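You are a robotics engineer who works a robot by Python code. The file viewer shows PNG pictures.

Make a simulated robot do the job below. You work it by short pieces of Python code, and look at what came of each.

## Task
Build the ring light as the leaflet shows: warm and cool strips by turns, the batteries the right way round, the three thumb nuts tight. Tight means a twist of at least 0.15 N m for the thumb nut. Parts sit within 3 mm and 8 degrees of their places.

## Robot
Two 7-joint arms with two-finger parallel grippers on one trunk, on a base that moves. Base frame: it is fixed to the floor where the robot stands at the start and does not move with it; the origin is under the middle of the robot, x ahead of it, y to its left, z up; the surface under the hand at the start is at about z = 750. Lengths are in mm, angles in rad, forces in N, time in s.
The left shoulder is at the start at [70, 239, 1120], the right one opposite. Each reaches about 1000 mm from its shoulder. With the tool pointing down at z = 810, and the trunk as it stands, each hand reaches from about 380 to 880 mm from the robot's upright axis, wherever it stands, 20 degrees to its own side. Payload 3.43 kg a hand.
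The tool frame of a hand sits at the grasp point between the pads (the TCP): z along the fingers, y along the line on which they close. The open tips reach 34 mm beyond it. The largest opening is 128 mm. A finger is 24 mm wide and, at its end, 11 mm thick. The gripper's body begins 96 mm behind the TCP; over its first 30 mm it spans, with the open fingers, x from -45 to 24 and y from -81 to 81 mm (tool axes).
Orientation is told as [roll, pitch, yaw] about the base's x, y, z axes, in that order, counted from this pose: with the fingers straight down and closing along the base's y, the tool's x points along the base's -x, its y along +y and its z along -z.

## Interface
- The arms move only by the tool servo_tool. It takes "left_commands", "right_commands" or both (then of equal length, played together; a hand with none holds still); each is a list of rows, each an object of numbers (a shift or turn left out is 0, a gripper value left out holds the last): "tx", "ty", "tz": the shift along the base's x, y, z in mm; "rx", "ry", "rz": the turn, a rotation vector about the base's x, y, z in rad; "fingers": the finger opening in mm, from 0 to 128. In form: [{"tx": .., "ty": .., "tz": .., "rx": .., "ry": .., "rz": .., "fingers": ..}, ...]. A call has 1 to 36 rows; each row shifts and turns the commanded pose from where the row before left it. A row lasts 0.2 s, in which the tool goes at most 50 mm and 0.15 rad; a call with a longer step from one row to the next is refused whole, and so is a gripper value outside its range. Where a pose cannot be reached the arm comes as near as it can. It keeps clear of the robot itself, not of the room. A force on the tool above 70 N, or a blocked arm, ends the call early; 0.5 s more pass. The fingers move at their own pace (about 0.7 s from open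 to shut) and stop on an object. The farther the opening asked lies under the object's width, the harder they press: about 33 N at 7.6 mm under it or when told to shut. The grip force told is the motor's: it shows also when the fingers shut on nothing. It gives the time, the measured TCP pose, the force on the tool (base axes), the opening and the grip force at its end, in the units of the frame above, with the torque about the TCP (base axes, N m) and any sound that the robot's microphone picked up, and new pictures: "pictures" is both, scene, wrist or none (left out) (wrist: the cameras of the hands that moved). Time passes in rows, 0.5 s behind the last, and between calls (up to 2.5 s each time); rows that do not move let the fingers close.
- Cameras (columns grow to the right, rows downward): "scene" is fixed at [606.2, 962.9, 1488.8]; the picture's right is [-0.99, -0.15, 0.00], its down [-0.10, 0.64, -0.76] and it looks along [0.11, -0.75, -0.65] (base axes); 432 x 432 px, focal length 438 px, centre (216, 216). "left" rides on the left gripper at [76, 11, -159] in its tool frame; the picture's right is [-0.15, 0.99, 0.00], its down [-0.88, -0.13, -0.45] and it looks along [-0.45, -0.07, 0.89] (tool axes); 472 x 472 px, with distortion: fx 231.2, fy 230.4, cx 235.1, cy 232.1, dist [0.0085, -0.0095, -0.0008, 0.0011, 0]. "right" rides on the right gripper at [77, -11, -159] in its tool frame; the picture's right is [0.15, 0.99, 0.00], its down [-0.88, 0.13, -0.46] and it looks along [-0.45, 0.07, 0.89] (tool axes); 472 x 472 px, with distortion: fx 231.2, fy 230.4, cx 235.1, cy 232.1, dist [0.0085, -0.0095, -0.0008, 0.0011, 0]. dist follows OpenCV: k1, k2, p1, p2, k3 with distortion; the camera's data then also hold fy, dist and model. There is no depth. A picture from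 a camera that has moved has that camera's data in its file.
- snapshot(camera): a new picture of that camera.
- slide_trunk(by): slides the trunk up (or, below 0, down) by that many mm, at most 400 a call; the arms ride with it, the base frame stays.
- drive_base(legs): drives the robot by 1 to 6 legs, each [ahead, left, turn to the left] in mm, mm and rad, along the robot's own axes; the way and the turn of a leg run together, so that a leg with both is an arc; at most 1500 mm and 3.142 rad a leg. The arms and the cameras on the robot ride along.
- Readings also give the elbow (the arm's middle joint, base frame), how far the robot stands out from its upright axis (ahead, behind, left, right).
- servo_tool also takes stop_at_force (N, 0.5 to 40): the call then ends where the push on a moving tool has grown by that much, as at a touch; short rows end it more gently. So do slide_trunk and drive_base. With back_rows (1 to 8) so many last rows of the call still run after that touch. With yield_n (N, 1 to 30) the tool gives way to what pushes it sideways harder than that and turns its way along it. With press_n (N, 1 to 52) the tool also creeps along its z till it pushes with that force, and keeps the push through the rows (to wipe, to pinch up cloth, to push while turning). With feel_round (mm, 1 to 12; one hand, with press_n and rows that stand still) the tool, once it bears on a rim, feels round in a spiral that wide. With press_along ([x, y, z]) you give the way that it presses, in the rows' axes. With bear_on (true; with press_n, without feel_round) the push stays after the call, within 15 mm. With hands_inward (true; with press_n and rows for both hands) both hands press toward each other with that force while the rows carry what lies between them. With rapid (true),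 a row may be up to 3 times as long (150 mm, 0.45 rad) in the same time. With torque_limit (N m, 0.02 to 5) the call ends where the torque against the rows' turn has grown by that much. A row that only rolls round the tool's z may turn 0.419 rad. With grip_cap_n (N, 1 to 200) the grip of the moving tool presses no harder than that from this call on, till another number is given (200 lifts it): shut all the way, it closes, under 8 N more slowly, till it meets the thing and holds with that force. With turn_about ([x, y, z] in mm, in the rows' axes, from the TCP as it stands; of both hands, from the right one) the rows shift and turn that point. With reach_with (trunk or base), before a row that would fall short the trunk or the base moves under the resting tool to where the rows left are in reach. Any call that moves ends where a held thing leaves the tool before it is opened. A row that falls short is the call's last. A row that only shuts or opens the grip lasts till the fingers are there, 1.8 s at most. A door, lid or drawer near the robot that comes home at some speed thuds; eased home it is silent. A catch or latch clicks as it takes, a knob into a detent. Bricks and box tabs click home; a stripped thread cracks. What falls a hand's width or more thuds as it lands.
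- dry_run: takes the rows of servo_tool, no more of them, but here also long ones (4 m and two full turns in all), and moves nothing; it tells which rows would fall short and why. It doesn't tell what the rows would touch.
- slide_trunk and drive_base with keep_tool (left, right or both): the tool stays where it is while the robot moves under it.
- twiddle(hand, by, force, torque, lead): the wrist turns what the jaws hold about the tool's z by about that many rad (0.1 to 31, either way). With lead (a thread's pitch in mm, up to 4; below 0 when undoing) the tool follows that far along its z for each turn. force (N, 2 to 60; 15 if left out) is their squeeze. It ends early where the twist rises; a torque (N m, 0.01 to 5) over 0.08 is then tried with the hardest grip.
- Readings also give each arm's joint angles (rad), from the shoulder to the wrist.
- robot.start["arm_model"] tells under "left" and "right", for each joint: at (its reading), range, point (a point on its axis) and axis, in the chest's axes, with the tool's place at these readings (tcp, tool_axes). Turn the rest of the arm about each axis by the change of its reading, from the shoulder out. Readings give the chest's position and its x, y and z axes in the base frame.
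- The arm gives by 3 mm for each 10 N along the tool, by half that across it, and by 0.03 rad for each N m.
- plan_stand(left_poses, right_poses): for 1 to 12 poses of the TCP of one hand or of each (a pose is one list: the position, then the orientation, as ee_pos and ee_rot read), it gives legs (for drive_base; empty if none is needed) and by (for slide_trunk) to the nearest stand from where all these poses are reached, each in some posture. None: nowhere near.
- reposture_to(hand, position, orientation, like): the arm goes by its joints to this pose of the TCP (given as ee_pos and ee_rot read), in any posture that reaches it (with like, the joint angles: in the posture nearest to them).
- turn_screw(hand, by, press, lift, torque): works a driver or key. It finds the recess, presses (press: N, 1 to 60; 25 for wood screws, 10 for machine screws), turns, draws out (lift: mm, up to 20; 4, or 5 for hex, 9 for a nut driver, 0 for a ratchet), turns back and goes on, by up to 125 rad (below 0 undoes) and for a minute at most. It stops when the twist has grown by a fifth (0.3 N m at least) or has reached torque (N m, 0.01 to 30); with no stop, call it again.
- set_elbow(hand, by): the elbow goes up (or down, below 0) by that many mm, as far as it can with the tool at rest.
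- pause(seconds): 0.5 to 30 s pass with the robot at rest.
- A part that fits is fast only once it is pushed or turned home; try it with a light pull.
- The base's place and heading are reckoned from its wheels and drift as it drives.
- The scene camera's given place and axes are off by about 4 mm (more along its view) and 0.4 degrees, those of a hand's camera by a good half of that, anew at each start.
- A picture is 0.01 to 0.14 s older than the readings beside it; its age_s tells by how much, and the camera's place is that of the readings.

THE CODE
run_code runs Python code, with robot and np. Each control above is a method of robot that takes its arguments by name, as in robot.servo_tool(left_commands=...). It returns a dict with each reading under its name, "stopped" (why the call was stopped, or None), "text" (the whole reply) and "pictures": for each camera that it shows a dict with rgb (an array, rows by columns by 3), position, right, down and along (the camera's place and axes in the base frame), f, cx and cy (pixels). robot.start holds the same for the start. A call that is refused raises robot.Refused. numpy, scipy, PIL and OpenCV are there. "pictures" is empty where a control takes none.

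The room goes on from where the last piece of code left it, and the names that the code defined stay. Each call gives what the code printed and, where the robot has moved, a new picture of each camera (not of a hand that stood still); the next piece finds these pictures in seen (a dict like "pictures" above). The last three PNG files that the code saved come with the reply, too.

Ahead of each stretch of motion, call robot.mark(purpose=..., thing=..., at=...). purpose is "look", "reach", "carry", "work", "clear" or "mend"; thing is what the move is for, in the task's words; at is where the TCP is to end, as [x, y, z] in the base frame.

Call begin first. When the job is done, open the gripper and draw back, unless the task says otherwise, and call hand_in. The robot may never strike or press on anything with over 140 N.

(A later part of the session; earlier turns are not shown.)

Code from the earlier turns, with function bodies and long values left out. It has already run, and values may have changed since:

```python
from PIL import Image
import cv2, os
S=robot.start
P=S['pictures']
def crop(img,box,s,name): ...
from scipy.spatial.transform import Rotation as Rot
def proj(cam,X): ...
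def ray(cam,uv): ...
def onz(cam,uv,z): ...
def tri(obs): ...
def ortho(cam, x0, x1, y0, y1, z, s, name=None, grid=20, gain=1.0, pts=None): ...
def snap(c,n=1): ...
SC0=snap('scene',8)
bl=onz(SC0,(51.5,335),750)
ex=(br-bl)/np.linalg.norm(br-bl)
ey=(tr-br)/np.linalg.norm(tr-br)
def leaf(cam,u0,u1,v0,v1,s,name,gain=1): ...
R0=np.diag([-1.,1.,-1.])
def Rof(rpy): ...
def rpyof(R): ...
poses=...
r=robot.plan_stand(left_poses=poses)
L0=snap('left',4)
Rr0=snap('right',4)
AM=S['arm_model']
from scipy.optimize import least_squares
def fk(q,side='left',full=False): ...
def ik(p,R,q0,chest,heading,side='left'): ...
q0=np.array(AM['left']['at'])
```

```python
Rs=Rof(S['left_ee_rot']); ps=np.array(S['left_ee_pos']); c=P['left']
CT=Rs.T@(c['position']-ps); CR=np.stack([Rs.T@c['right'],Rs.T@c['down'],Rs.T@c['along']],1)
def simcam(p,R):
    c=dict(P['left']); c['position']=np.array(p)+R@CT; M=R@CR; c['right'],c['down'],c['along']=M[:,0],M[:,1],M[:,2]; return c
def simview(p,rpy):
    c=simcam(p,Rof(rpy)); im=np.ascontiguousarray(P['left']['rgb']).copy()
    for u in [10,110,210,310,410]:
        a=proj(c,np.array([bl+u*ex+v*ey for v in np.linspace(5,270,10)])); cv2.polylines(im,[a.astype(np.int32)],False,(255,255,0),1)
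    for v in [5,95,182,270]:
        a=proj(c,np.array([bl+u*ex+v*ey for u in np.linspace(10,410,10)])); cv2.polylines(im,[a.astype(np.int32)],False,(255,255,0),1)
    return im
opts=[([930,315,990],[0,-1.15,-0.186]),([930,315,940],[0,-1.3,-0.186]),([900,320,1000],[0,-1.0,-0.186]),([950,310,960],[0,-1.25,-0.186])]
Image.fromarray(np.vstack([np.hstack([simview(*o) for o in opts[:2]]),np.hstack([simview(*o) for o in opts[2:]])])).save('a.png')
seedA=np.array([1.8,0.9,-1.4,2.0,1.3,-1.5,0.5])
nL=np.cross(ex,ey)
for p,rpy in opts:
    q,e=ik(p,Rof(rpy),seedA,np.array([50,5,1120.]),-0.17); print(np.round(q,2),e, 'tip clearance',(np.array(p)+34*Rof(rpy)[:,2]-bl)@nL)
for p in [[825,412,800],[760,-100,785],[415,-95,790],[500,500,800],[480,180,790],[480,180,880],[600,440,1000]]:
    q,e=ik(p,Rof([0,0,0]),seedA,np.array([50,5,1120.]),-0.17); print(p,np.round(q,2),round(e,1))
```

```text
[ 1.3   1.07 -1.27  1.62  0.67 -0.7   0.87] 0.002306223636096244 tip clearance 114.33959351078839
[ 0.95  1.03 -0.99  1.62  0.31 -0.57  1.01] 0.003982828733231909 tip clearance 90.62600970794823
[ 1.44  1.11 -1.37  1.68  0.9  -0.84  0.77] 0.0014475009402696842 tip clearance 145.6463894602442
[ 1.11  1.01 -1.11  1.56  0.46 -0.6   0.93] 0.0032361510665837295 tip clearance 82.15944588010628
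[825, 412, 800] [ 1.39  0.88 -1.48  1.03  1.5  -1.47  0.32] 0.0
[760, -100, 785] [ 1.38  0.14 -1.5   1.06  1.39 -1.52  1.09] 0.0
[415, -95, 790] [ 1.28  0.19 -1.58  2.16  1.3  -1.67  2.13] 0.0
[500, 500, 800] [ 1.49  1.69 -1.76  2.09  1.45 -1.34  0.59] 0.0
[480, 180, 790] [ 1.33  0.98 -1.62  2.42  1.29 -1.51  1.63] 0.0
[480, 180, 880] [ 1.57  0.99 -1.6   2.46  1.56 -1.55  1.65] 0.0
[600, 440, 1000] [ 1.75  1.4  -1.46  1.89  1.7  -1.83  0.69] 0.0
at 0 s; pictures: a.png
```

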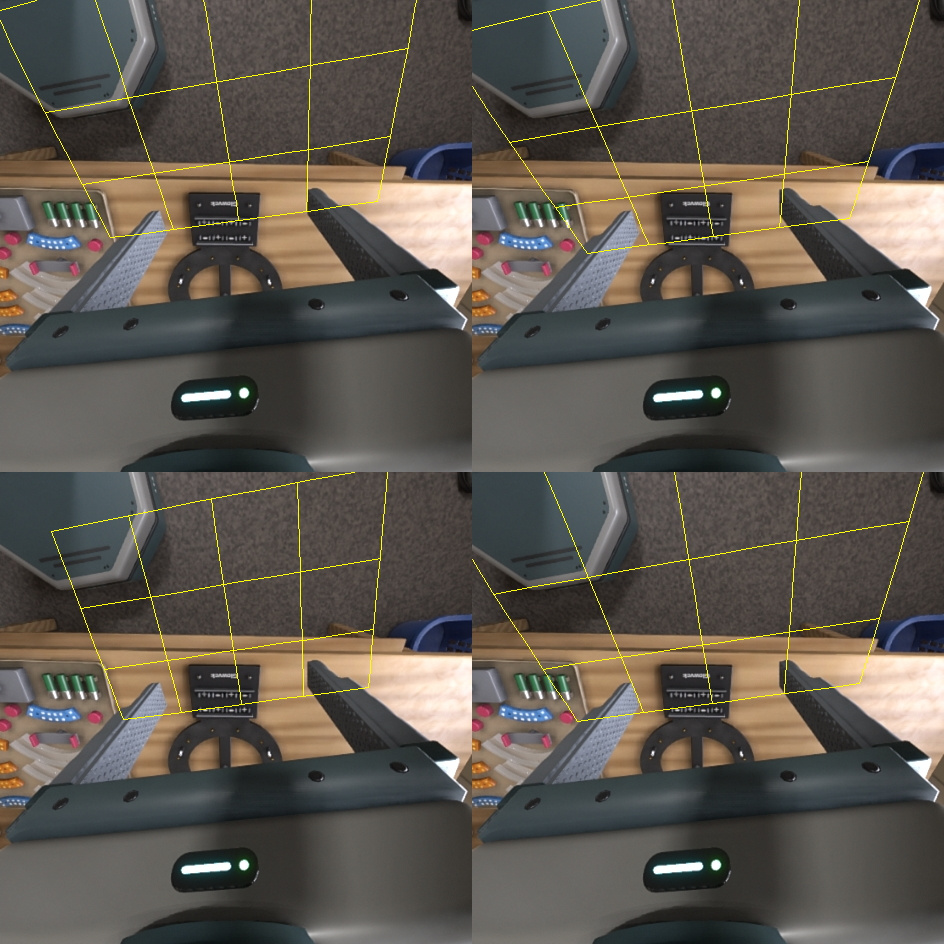

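```python
ST={'r':S}
LOG=[]
def upd(r,show=True,side='left'):
    ST['r']=r
    if show:
        print('t',r['time'],'stop',r['stopped'],'pos',r[side+'_ee_pos'],'rot',r[side+'_ee_rot'],'F',r[side+'_force'],'M',r[side+'_moment'],'w',r[side+'_grip_width'],'gf',r[side+'_grasp_force'])
        print('   q',r[side+'_joint angles'],'chest',r['chest position'],'base',r['robot x, y, heading'])
        known=set(S.keys())
        for k in r:
            if k not in known: print('   ',k,':',r[k])
    return r
def cur(side='left'):
    r=ST['r']; return np.array(r[side+'_ee_pos'],float),np.array(r[side+'_ee_rot'],float)
YAW={'left':0.,'right':0.}
def curu(side='left'):
    p,a=cur(side); a=a.copy(); a[2]+=2*np.pi*np.round((YAW[side]-a[2])/(2*np.pi)); return p,a
def plan(wps,side='left',blend=1.6,start=None):
    p,a=curu(side) if start is None else start
    f=ST['r'][side+'_grip_width']
    K=[np.r_[p,a]];T=[0.];F=[]
    for w in wps:
        k=np.r_[w.get('p',K[-1][:3]),w.get('a',K[-1][3:])]
        ang=np.linalg.norm(k[3:]-K[-1][3:])
        dt=max(np.linalg.norm(k[:3]-K[-1][:3])/w.get('v',45),ang/w.get('w',0.14),1e-3)
        if 'f' in w: F.append((T[-1],w['f']))
        K.append(k);T.append(T[-1]+dt)
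    K=np.array(K);T=np.array(T); n=int(np.ceil(T[-1]+blend-1e-6)); sc_=(T[-1]+blend)/n
    def at(t):
        ts=t-np.linspace(0,blend,33); return np.array([np.interp(ts,T,K[:,j]).mean() for j in range(6)])
    rows=[];prev=K[0];pts=[]
    for i in range(1,n+1):
        k=at(i*sc_); rv=Rot.from_matrix(Rof(k[3:])@Rof(prev[3:]).T).as_rotvec(); d=k[:3]-prev[:3]
        row=dict(tx=float(d[0]),ty=float(d[1]),tz=float(d[2]),rx=float(rv[0]),ry=float(rv[1]),rz=float(rv[2]))
        ff=[x for t,x in F if t==0 or t+blend/2<=(i-0.5)*sc_]
        if ff: row['fingers']=float(ff[-1])
        rows.append(row);prev=k;pts.append(k)
    return rows,np.array(pts)
def go(wps,side='left',blend=1.6,hold=0,check=True,show=True,**kw):
    rows,pts=plan(wps,side,blend)
    rows+= [dict(tx=0.) for i in range(hold)]
    if check:
        t=robot.dry_run(**{side+'_commands':rows[:36]})['text']
        if 'short' in t and 'no row' not in t.lower():
            print('DRY:',t); raise RuntimeError('dry run')
    for i in range(0,len(rows),36):
        r=robot.servo_tool(**{side+'_commands':rows[i:i+36]},**kw); YAW[side]=pts[min(i+35,len(pts)-1),5]
        upd(r,show,side)
        if r['stopped']: break
    if show: print('   rows',len(rows),'err',np.round(curu(side)[0]-pts[-1,:3],2),np.round(curu(side)[1]-pts[-1,3:],4))
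    return r
rows,pts=plan([dict(p=[330,-370,1077])],'right')
print(robot.dry_run(right_commands=rows)['text'])
robot.mark(purpose='clear',thing='idle right hand away from the parts tray',at=[330,-370,1077])
r=go([dict(p=[330,-370,1077])],'right',check=False)
print(r['text'])
```

```text
every row is in reach
t 3.1 stop None pos [329.8, -372.7, 1078.5] rot [-0.002, 0.001, 0.001] F [0.6, 0.1, -0.2] M [-0.02, -0.04, 0.01] w 128.1 gf 0.1
   q [1.998, 1.335, -1.323, 2.4, -0.986, 1.923, -1.957] chest [3.3, 1.5, 1120.8] base [4.0, -1.9, 0.004]
    right joints allow a turn about the tool's z of : [5.061, -1.047]
   rows 10 err [-0.2 -2.7  1.5] [0. 0. 0.]
time: 3.1
left_ee_pos: [430.4, 499.0, 1009.2]
left_ee_rot: [-0.002, 0.002, 0.0]
left_force: [0.2, 0.1, 0.7]
left_moment: [0.0, 0.0, 0.02]
left_grip_width: 128.2
left_grasp_force: 0.1
left_joint angles: [-0.145, 1.902, 0.237, 2.047, 1.901, -1.494, 0.529]
left_elbow: [121.8, 643.3, 1256.2]
right_ee_pos: [329.8, -372.7, 1078.5]
right_ee_rot: [-0.002, 0.001, 0.001]
right_force: [0.6, 0.1, -0.2]
right_moment: [-0.02, -0.04, 0.01]
right_grip_width: 128.1
right_grasp_force: 0.1
right_joint angles: [1.998, 1.335, -1.323, 2.4, -0.986, 1.923, -1.957]
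right_elbow: [183.5, -648.1, 1180.4]
right joints allow a turn about the tool's z of: [5.061, -1.047]
trunk travel left (down, up): [-600.0, 340.0]
robot x, y, heading: [4.0, -1.9, 0.004]
stands out: [485.0, 299.0, 726.0, 722.0]
chest position: [3.3, 1.5, 1120.8]
chest axes: [[1.0, -0.0001, -0.0022], [0.0001, 1.0, -0.0002], [0.0022, 0.0002, 1.0]]
at 3 s; pictures: scene, right
```

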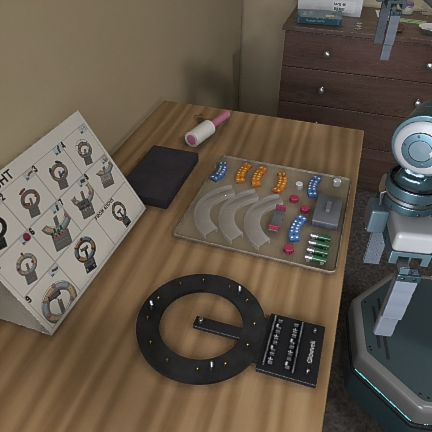

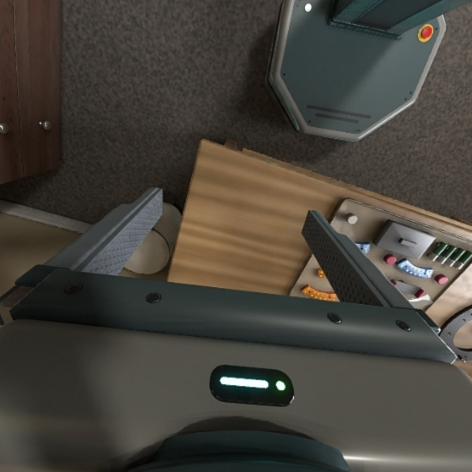

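```python
robot.mark(purpose='reach',thing='ring light parts: face the table',at=[560,425,1008])
r=upd(robot.drive_base(legs=[[45,10,-0.174]]))
robot.mark(purpose='look',thing='ring body and leaflet',at=[720,430,980])
q,e=ik([720,430,980],Rof([0,0,-0.17]),seedA,np.array(r['chest position']),r['robot x, y, heading'][2]); print(np.round(q,2),e)
try:
    r=upd(robot.reposture_to(hand='left',position=[720,430,980],orientation=[0,0,-0.17],like=[float(x) for x in q]))
except robot.Refused as ex_: print('refused',ex_)
```

```text
t 5.0 stop None pos [556.4, 425.5, 1007.7] rot [-0.001, 0.001, -0.172] F [-0.1, 0.0, -0.1] M [0.03, 0.0, 0.01] w 128.2 gf 0.0
   q [-0.143, 1.901, 0.237, 2.047, 1.901, -1.494, 0.529] chest [49.3, 6.0, 1119.5] base [47.1, 7.1, -0.172]
[ 1.68  1.15 -1.48  1.5   1.61 -1.77  0.36] 0.0008715545478225775
t 11.0 stop None pos [719.8, 430.8, 979.0] rot [0.001, 0.0, -0.172] F [-0.6, 0.6, -0.4] M [0.01, 0.0, 0.01] w 128.2 gf 0.1
   q [1.614, 1.159, -1.372, 1.524, 1.576, -1.806, 0.368] chest [50.7, 6.2, 1123.2] base [47.1, 7.1, -0.172]
at 11 s; pictures: scene, right, left
```

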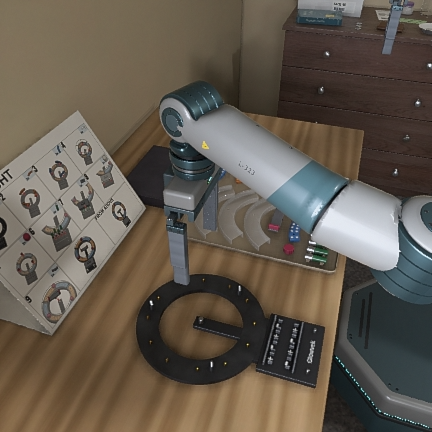

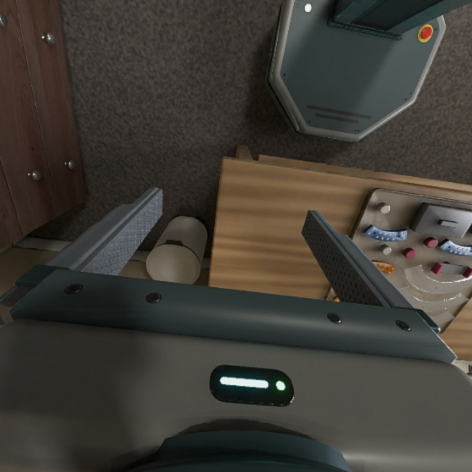

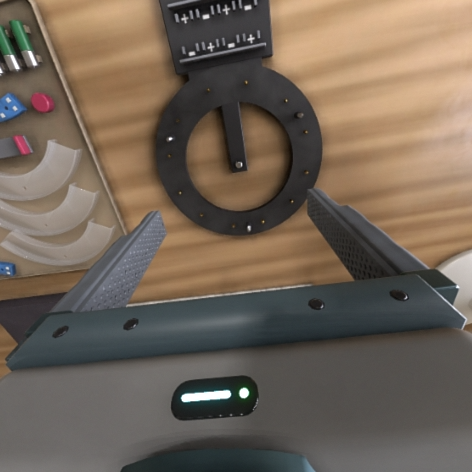

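```python
V={}
def view(name,n=4):
    c=snap('left',n); p,a=cur(); c['p']=p; c['R']=Rof(a); c['w']=ST['r']['left_grip_width']
    c['q']=np.array(ST['r']['left_joint angles'])
    V[name]=c; return c
c=view('ring0'); print(c['R'].T@(c['position']-c['p']),c['R'].T@c['along'],c['std'])
YAW['left']=-0.17
robot.mark(purpose='look',thing='leaflet',at=[935,295,975])
r=go([dict(p=[935,295,975],a=[0,-1.0,-0.186])])
c=view('leaf'); print(c['R'].T@(c['position']-c['p']),c['R'].T@c['along'])
leaf(c,-10,440,-10,330,3,'a.png',1.0)
crop(V['ring0']['rgb'],(140,0,340,245),5,'b.png')
```

```text
[  76.08647866    9.88049124 -159.49019926] [-0.45126151 -0.06692958  0.88993352] 2.8114070824358355
t 13.2 stop None pos [933.2, 294.4, 977.5] rot [-0.005, -0.996, -0.18] F [-0.9, 0.0, -0.1] M [-0.01, 0.02, 0.04] w 128.2 gf 0.1
   q [1.393, 1.014, -1.33, 1.583, 0.857, -0.836, 0.763] chest [51.6, 5.7, 1117.3] base [47.1, 7.1, -0.172]
    left joints allow a turn about the tool's z of : [4.538, -5.061]
   rows 9 err [-1.8 -0.6  2.5] [-0.005  0.004  0.006]
[  76.79263802    9.95272559 -158.14997313] [-0.44964517 -0.06683964  0.8907642 ]
at 13 s; pictures: scene, left, a.png, b.png
```

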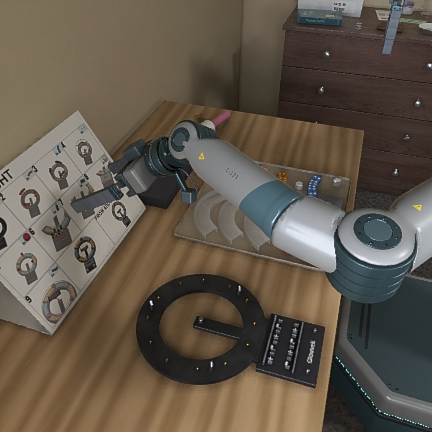

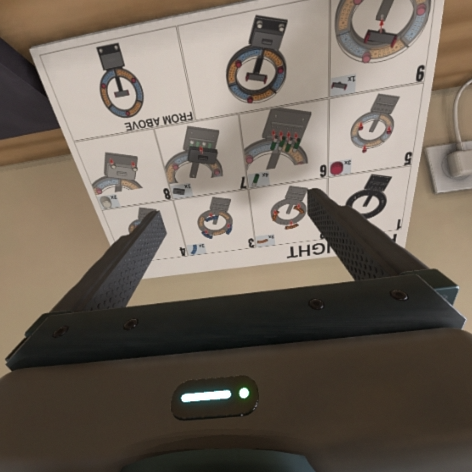

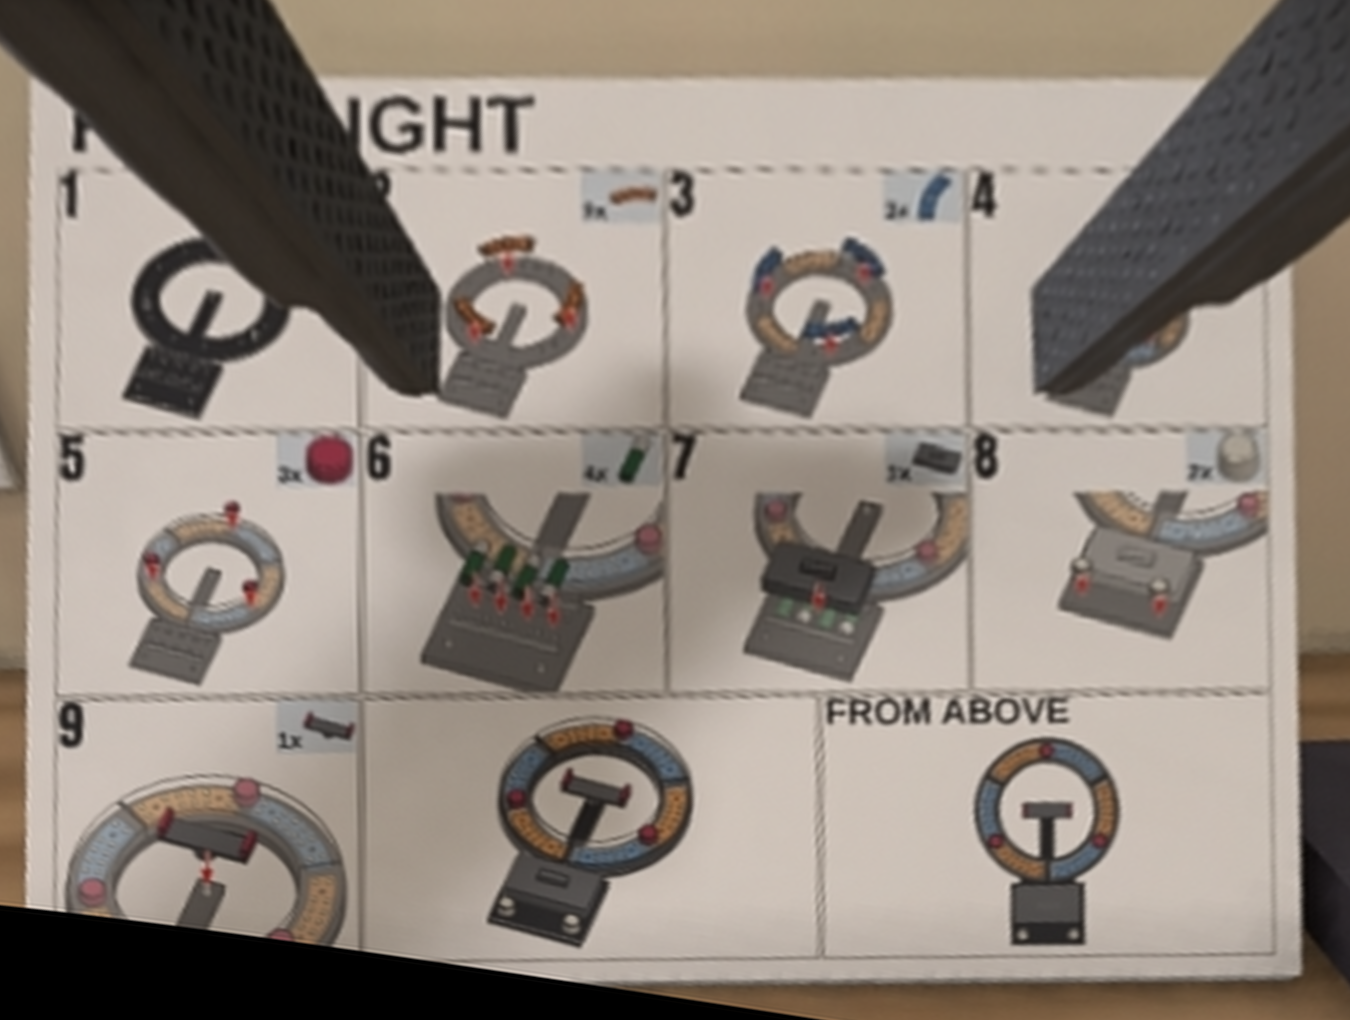

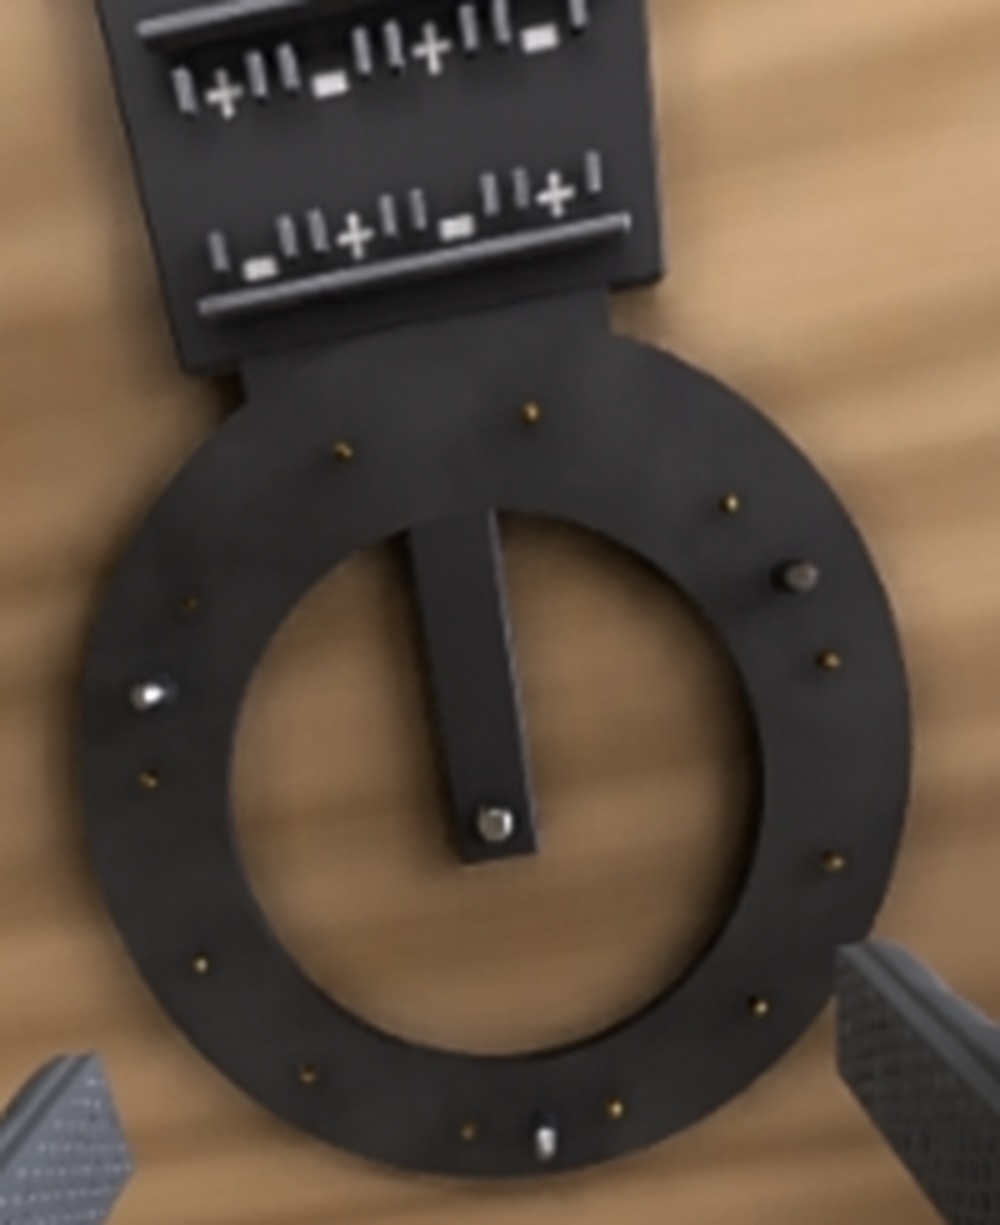

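```python
c=view('leaf',24)
leaf(c,110,430,92,185,4.5,'a.png',1.25)
leaf(c,130,390,0,95,5.5,'b.png',1.25)
leaf(c,365,415,160,185,20,'c.png',1.25)
```

```text
at 13 s; pictures: a.png, b.png, c.png
```

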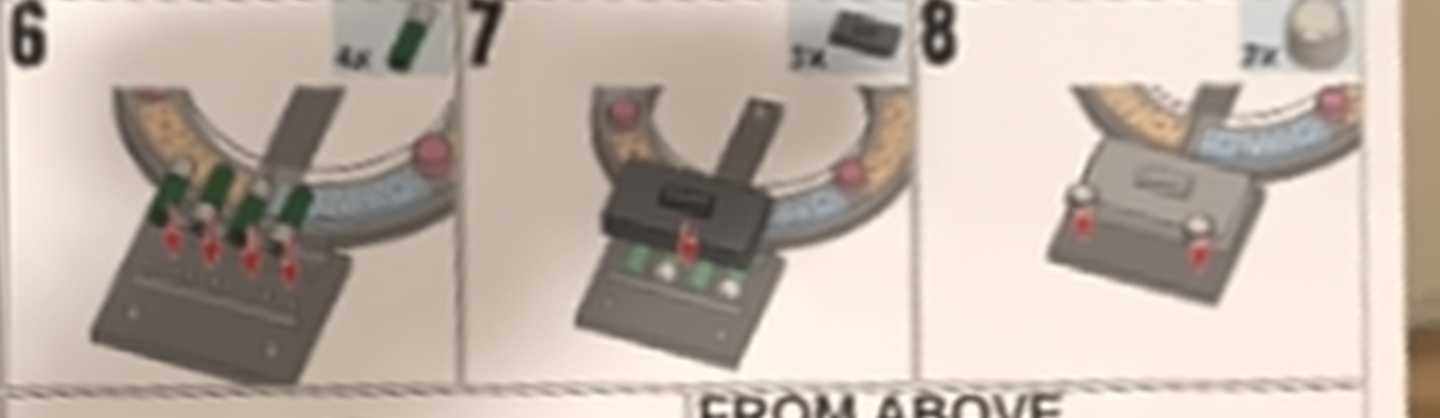

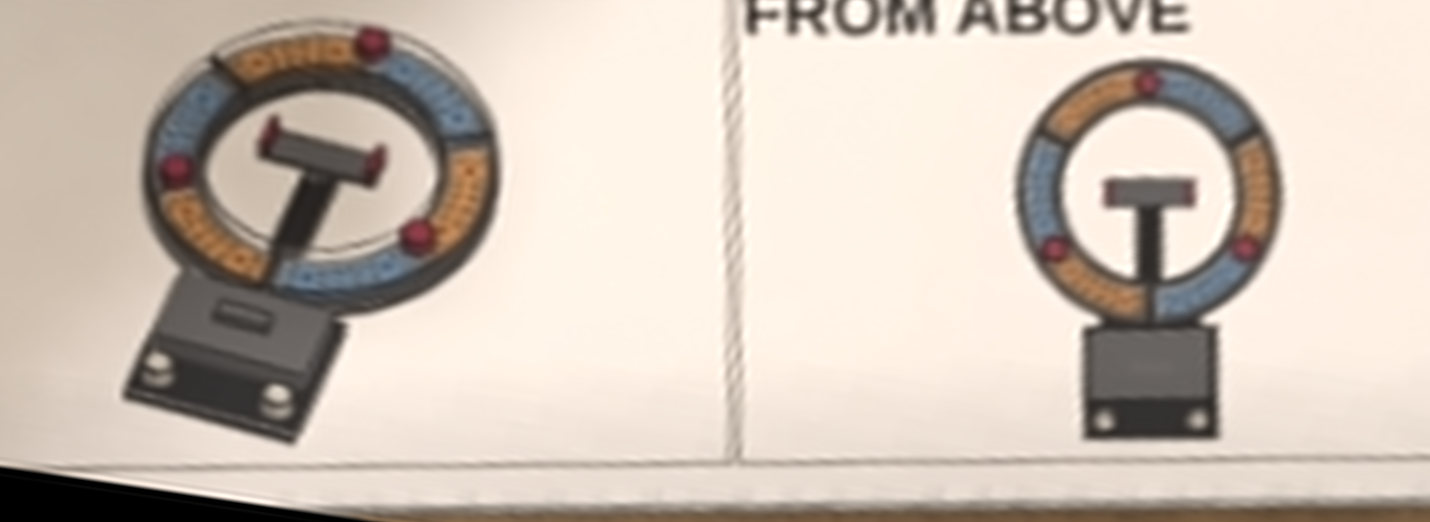

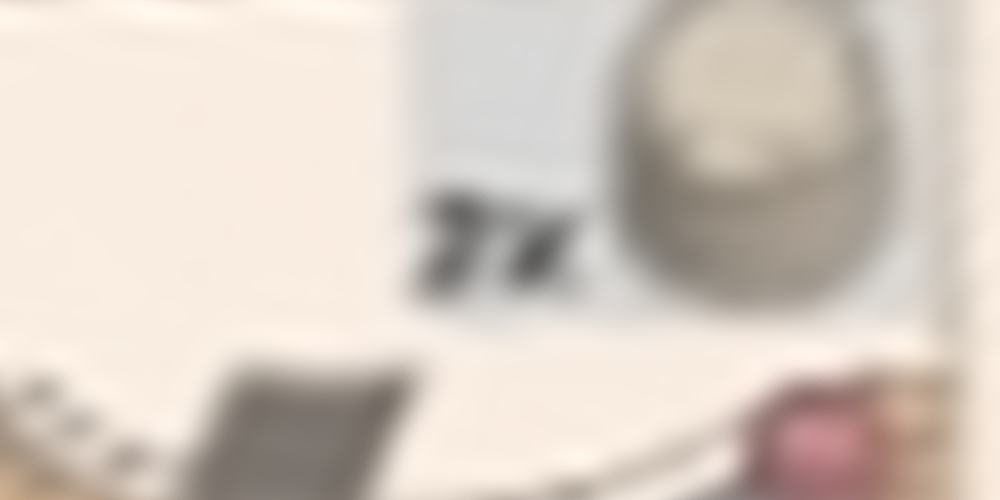

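```python
from scipy import ndimage as ndi
def cpt(box,s,x,y): # pixel in an enlarged crop -> picture coords
    return np.array([box[0]+(x+0.5)/s-0.5, box[1]+(y+0.5)/s-0.5])
def blob(img,uv,rad=3,mode='yellow',it=4):
    im=np.asarray(img,float)
    if mode=='yellow': g=im[...,0]+im[...,1]-2*im[...,2]
    elif mode=='bright': g=im.sum(-1)
    elif mode=='dark': g=-im.sum(-1)
    elif mode=='R': g=im[...,0]
    elif mode=='G': g=im[...,1]
    elif mode=='-R': g=-im[...,0]
    elif mode=='-B': g=-im[...,2]
    uv=np.array(uv,float)
    for i in range(it):
        xs=np.linspace(-rad,rad,4*int(rad)+5); X,Y=np.meshgrid(xs,xs); rr=np.hypot(X,Y)
        v=ndi.map_coordinates(g,[uv[1]+Y,uv[0]+X],order=1)
        bg=np.median(v[(rr>0.8*rad)&(rr<=rad*1.1)]); w=np.clip(v-bg,0,None)*(rr<=rad); w=np.clip(w-0.3*w.max(),0,None)
        if w.sum()<=0: break
        uv=uv+np.array([(w*X).sum(),(w*Y).sum()])/w.sum()
    return uv
bx=(140,0,340,245)
pins_r0=[(615,1108),(759,1006),(832,860),(829,659),(731,503),(531,412),(342,451),(190,604),(149,779),(201,964),(308,1074),(468,1131)]
pins_r0=[blob(V['ring0']['rgb'],cpt(bx,5,*p)) for p in pins_r0]
bx=(125,260,335,400)
pins_sc=[(135,343),(154,492),(253,598),(435,652),(602,621),(736,509),(778,381),(732,240),(628,156),(471,119),(332,137),(200,226)]
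pins_sc=[blob(SC0['rgb'],cpt(bx,6,*p),2.5) for p in pins_sc]
bx=(150,170,310,310)
pins_L0={3:(858,821),4:(781,700),5:(615,620),6:(436,618),7:(268,694),8:(200,814)}
pins_L0={k:blob(L0['rgb'],cpt(bx,7,*p),2.5) for k,p in pins_L0.items()}
for i in range(12):
    o=[(V['ring0'],pins_r0[i]),(SC0,pins_sc[i])]
    X,e=tri(o); s=f'{i} {np.round(X,1)} {e}'
    if i in pins_L0:
        X,e=tri([o[0],(L0,pins_L0[i])]); s+=f'   {np.round(X,1)} {e}'
    print(s)
# strips
bx=(160,150,360,300)
hr={'W1':[(186,576),(332,611)],'W2':[(123,700),(262,737)],'C1':[(209,358),(365,406)],'C2':[(685,526),(821,575)]}
bs=(165,145,360,285)
hs={'W2':[(572,153),(541,220)],'W3':[(483,128),(450,194)],'C1':[(903,210),(880,278)],'C2':[(810,452),(778,535)],'W1':[(700,190),(675,254)]}
for k in hr:
    for j in range(2):
        a=blob(Rr0['rgb'],cpt(bx,6,*hr[k][j]),2.2,'dark'); b=cpt(bs,6,*hs[k][j])
        print(k,j,np.round(tri([(Rr0,a),(SC0,b)])[0],1),np.round(onz(Rr0,a,762),1))
```

```text
0 [824.8 446.7 759.3] [array([-0.03, -0.31]), array([-0.21, -0.15])]
1 [803.  503.6 761.6] [array([-0.03, -0.17]), array([-0.11, -0.08])]
2 [762.4 536.5 760.8] [array([-0.01,  0.1 ]), array([0.1 , 0.03])]
3 [702.9 546.  761.3] [array([0.09, 0.57]), array([0.44, 0.09])]   [700.4 542.6 771.3] [array([-0.7 ,  0.08]), array([0.42, 0.11])]
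4 [653.9 527.  760.2] [array([0.21, 0.9 ]), array([0.64, 0.05])]   [652.3 523.6 770.1] [array([-1.  ,  0.15]), array([0.62, 0.12])]
5 [616.1 479.8 758.3] [array([0.57, 1.53]), array([ 1.02, -0.04])]   [615.2 478.1 771.5] [array([-0.42,  0.1 ]), array([0.27, 0.03])]
6 [607.5 427.  755.7] [array([0.6 , 1.25]), array([ 0.84, -0.07])]   [607.2 426.8 770.7] [array([-0.76,  0.14]), array([0.51, 0.01])]
7 [628.9 369.5 754.1] [array([0.34, 0.65]), array([ 0.46, -0.02])]   [628.5 371.4 768.6] [array([-0.76,  0.15]), array([ 0.53, -0.04])]
8 [670.7 333.6 749.3] [array([0.1 , 0.22]), array([0.17, 0.02])]   [669.1 338.7 769. ] [array([-0.59,  0.13]), array([ 0.42, -0.06])]
9 [731.1 324.7 751.3] [array([-0.06, -0.22]), array([-0.14, -0.06])]
10 [779.5 345.6 755.5] [array([-0.06, -0.48]), array([-0.32, -0.19])]
11 [816.6 393.8 757.9] [array([-0.04, -0.5 ]), array([-0.33, -0.24])]
W1 0 [ 576.3 -104.1  751. ] [ 574.1 -104.5  762. ]
W1 1 [585.3 -44.2 754. ] [583.2 -45.2 762. ]
W2 0 [ 640.6 -126.4  752.2] [ 639.1 -127.1  762. ]
W2 1 [651.  -66.9 752.3] [649.  -68.3 762. ]
C1 0 [ 479.9 -101.1  751.3] [ 480.1 -101.7  762. ]
C1 1 [491.3 -41.6 752.8] [491.1 -43.  762. ]
C2 0 [523.3  89.3 754. ] [523.5  86.1 762. ]
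C2 1 [536.  147.2 756.4] [536.8 144.2 762. ]
at 13 s; pictures: none, as the robot has not moved
```

```python
robot.mark(purpose='reach',thing='warm strip 1',at=[575,-74,789])
r=go([dict(p=[790,190,960],a=[0,-0.4,-0.7],f=44),dict(p=[600,-50,925],a=[0,0,-1.72]),dict(p=[577,-73,885])],blend=2.5)
c=view('w1a',6); print(c['R'].T@(c['position']-c['p']),c['R'].T@c['along'])
crop(c['rgb'],(60,20,420,300),3.5,'a.png')
ortho(c,440,790,-190,60,762,3.2,'b.png',20);
```

```text
t 18.0 stop None pos [580.2, -72.9, 883.6] rot [-0.005, -0.006, -1.722] F [-0.2, -0.1, 0.7] M [0.02, 0.0, -0.01] w 44.5 gf 0.1
   q [1.567, 0.339, -1.562, 1.854, 1.573, -1.573, -0.035] chest [50.5, 4.2, 1118.2] base [47.1, 7.1, -0.172]
    left joints allow a turn about the tool's z of : [2.967, -2.967]
   rows 18 err [ 3.2  0.1 -1.4] [-0.005 -0.006 -0.002]
[  76.19398218   10.9200566  -158.71660103] [-0.44951099 -0.06694979  0.89065896]
at 18 s; pictures: scene, left, a.png, b.png
```

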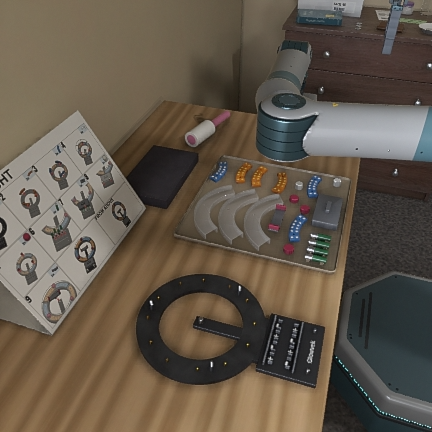

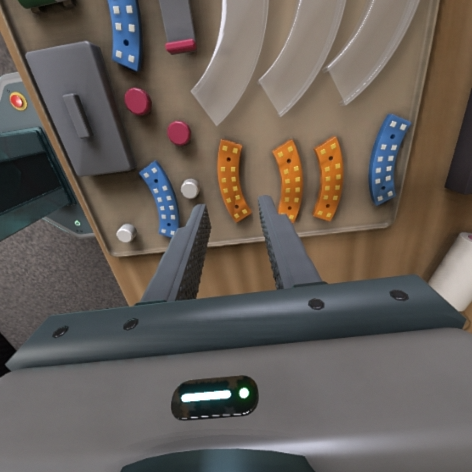

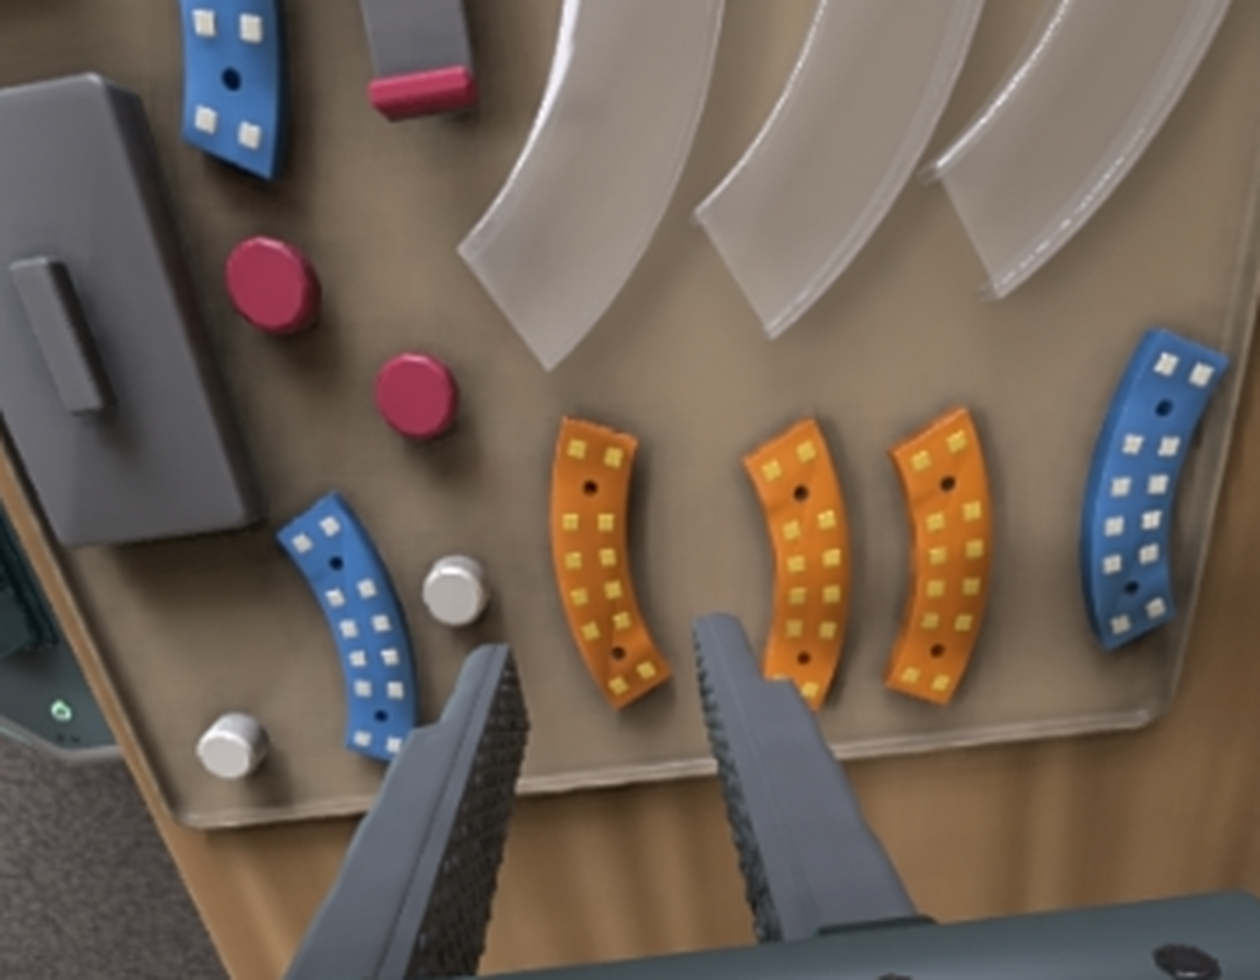

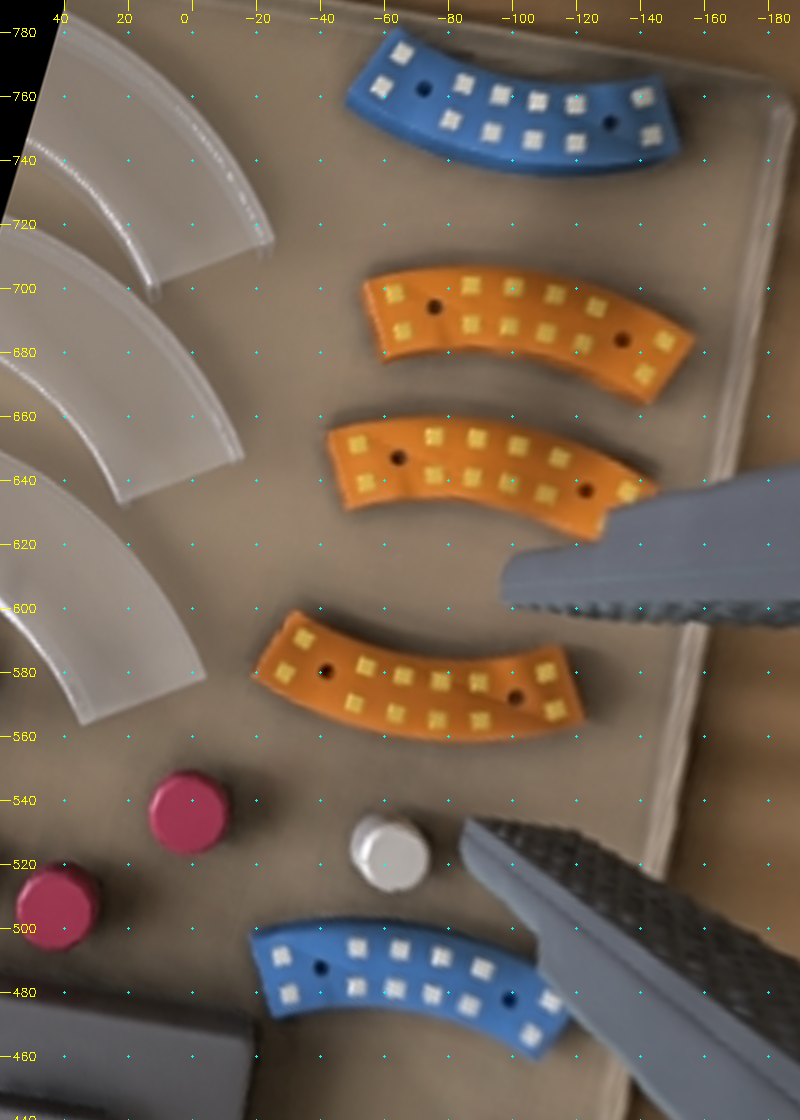

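```python
r=go([dict(p=[572,-71,825],a=[0,0,-1.71],v=25)],hold=1)
c=view('w1b',6); print(c['R'].T@(c['position']-c['p']),c['R'].T@c['along'])
crop(c['rgb'],(60,20,420,300),3.5,'a.png')
ortho(c,440,790,-190,60,762,3.2,'b.png',20);
```

```text
t 19.4 stop None pos [573.6, -72.5, 826.0] rot [0.002, -0.002, -1.712] F [0.8, 0.8, 0.1] M [-0.02, 0.03, 0.0] w 44.5 gf 0.1
   q [1.501, 0.335, -1.632, 1.869, 1.477, -1.506, -0.002] chest [50.5, 4.2, 1118.4] base [47.1, 7.1, -0.172]
    left joints allow a turn about the tool's z of : [2.967, -2.967]
   rows 5 err [ 1.6 -1.5  1. ] [ 0.002 -0.002 -0.002]
[  76.51037312   10.00135456 -158.63365252] [-0.45106325 -0.06740227  0.88987088]
at 19 s; pictures: scene, left, a.png, b.png
```

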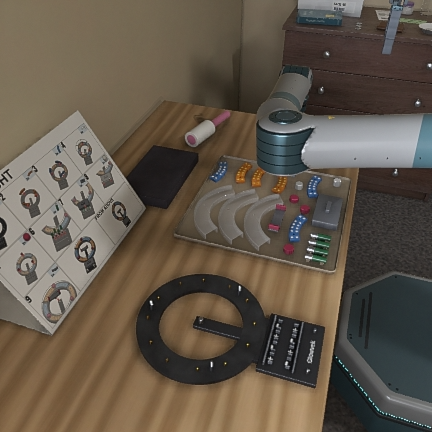

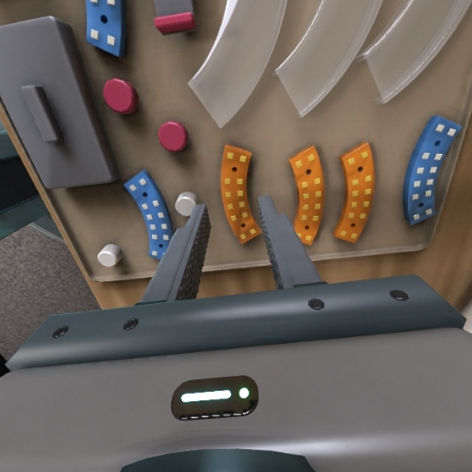

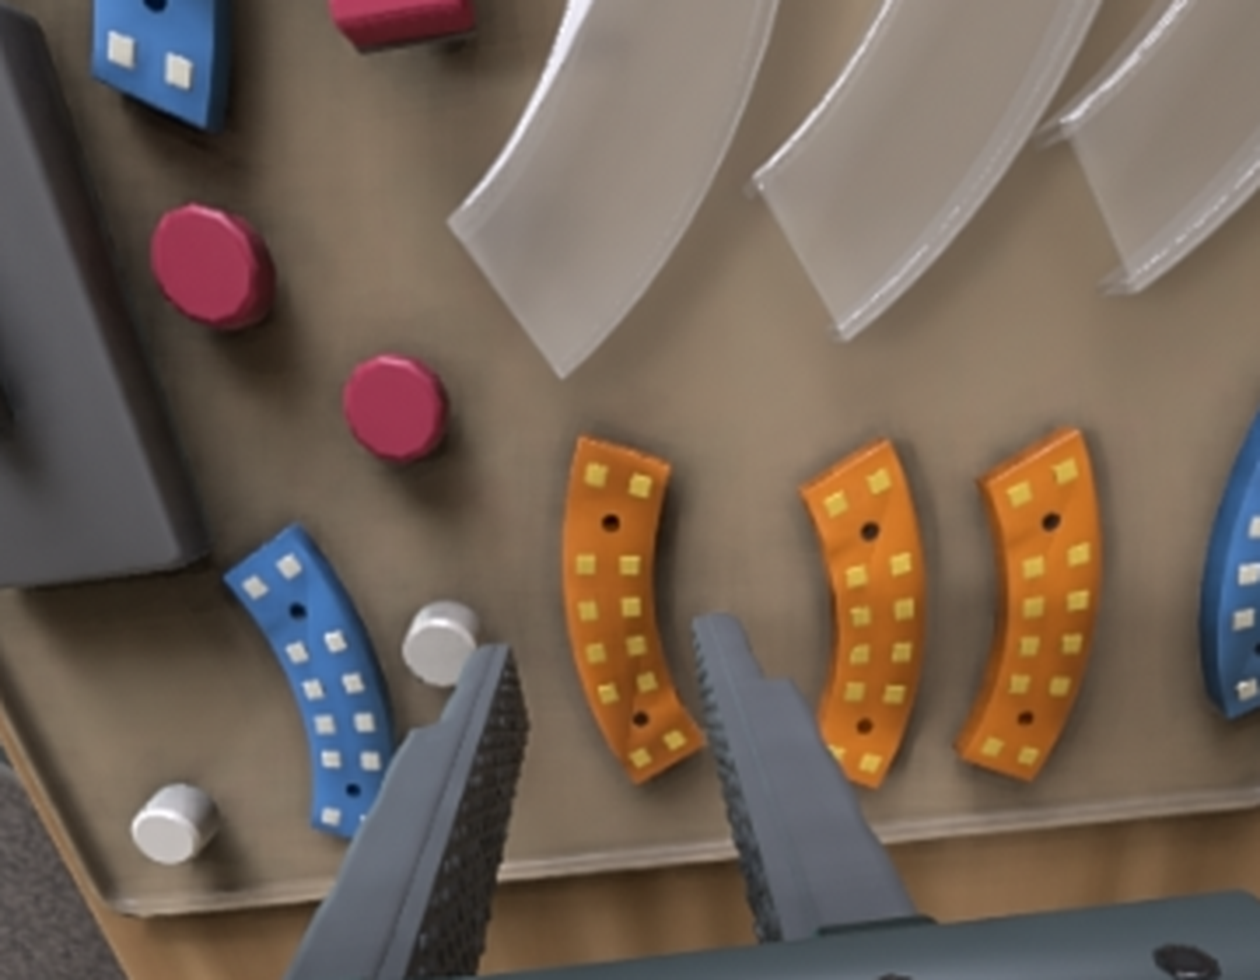

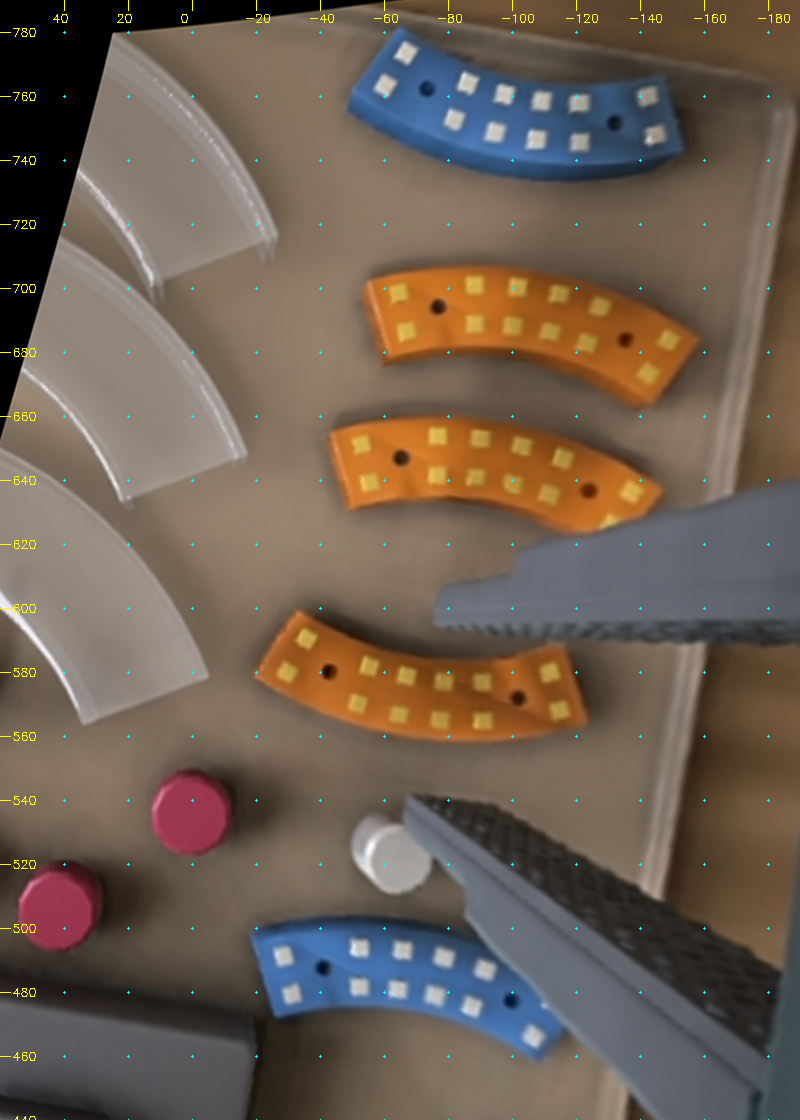

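```python
# tool-frame camera (nominal)
cts=np.array([v['R'].T@(v['position']-v['p']) for v in V.values()]+[CT]); print(cts.mean(0),cts.std(0))
crs=Rot.from_matrix([v['R'].T@np.stack([v['right'],v['down'],v['along']],1) for v in V.values()]+[CR])
CRn=crs.mean().as_matrix(); print(CRn.T, np.round((crs*crs.mean().inv()).as_rotvec(),4))
CTn=cts.mean(0)
def toolcam(img,ct=None,cr=None):
    ct=CTn if ct is None else ct; cr=CRn if cr is None else cr
    c=dict(P['left']); c['rgb']=img; c['position']=ct; c['right'],c['down'],c['along']=cr[:,0],cr[:,1],cr[:,2]; return c
def overlay(cam,box,s,name,pts=(),lines=(),gain=1):
    im=np.asarray(cam['rgb'],float); im=255*(np.clip(im,0,255)/255)**(1/gain)
    im=Image.fromarray(im.astype(np.uint8)).crop(box); im=np.array(im.resize((int(im.width*s),int(im.height*s)),Image.BICUBIC))
    f=lambda X:(proj(cam,np.array(X,float))-np.array(box[:2])+0.5)*s-0.5
    for l in lines: cv2.polylines(im,[np.round(f(l)*16).astype(np.int32)],False,(0,255,0),1,cv2.LINE_AA,4)
    for p in pts: cv2.drawMarker(im,tuple(int(round(x)) for x in f(p)),(255,0,0),cv2.MARKER_CROSS,9,1)
    if name: Image.fromarray(im).save(name)
    return im
def fingerlines(w):
    L=[]
    for sg in (-1,1):
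        L.append([[12,sg*w/2,-20],[12,sg*w/2,34],[-12,sg*w/2,34],[-12,sg*w/2,-20]])
        L.append([[12,sg*w/2,34],[12,sg*(w/2+11),34],[12,sg*(w/2+11),10]])
    return L
overlay(toolcam(V['w1b']['rgb']),(170,180,300,270),9,'a.png',lines=fingerlines(44.5),gain=1.5)
overlay(toolcam(V['ring0']['rgb']),(120,170,350,270),6,'b.png',lines=fingerlines(128.2),gain=1.5);
```

```text
[  76.55242352   10.23791708 -158.94232306] [0.39930193 0.39222148 0.57980124]
[[-1.47217337e-01  9.89104059e-01 -4.65067845e-04]
 [-8.80513701e-01 -1.31269012e-01 -4.55482238e-01]
 [-4.50580380e-01 -6.66453837e-02  8.90244750e-01]] [[ 0.0013 -0.0006 -0.0019]
 [ 0.0001  0.0011  0.0003]
 [ 0.0005  0.0012 -0.0004]
 [-0.0002 -0.0007  0.002 ]
 [-0.0017 -0.001  -0.    ]]
at 19 s; pictures: a.png, b.png
```

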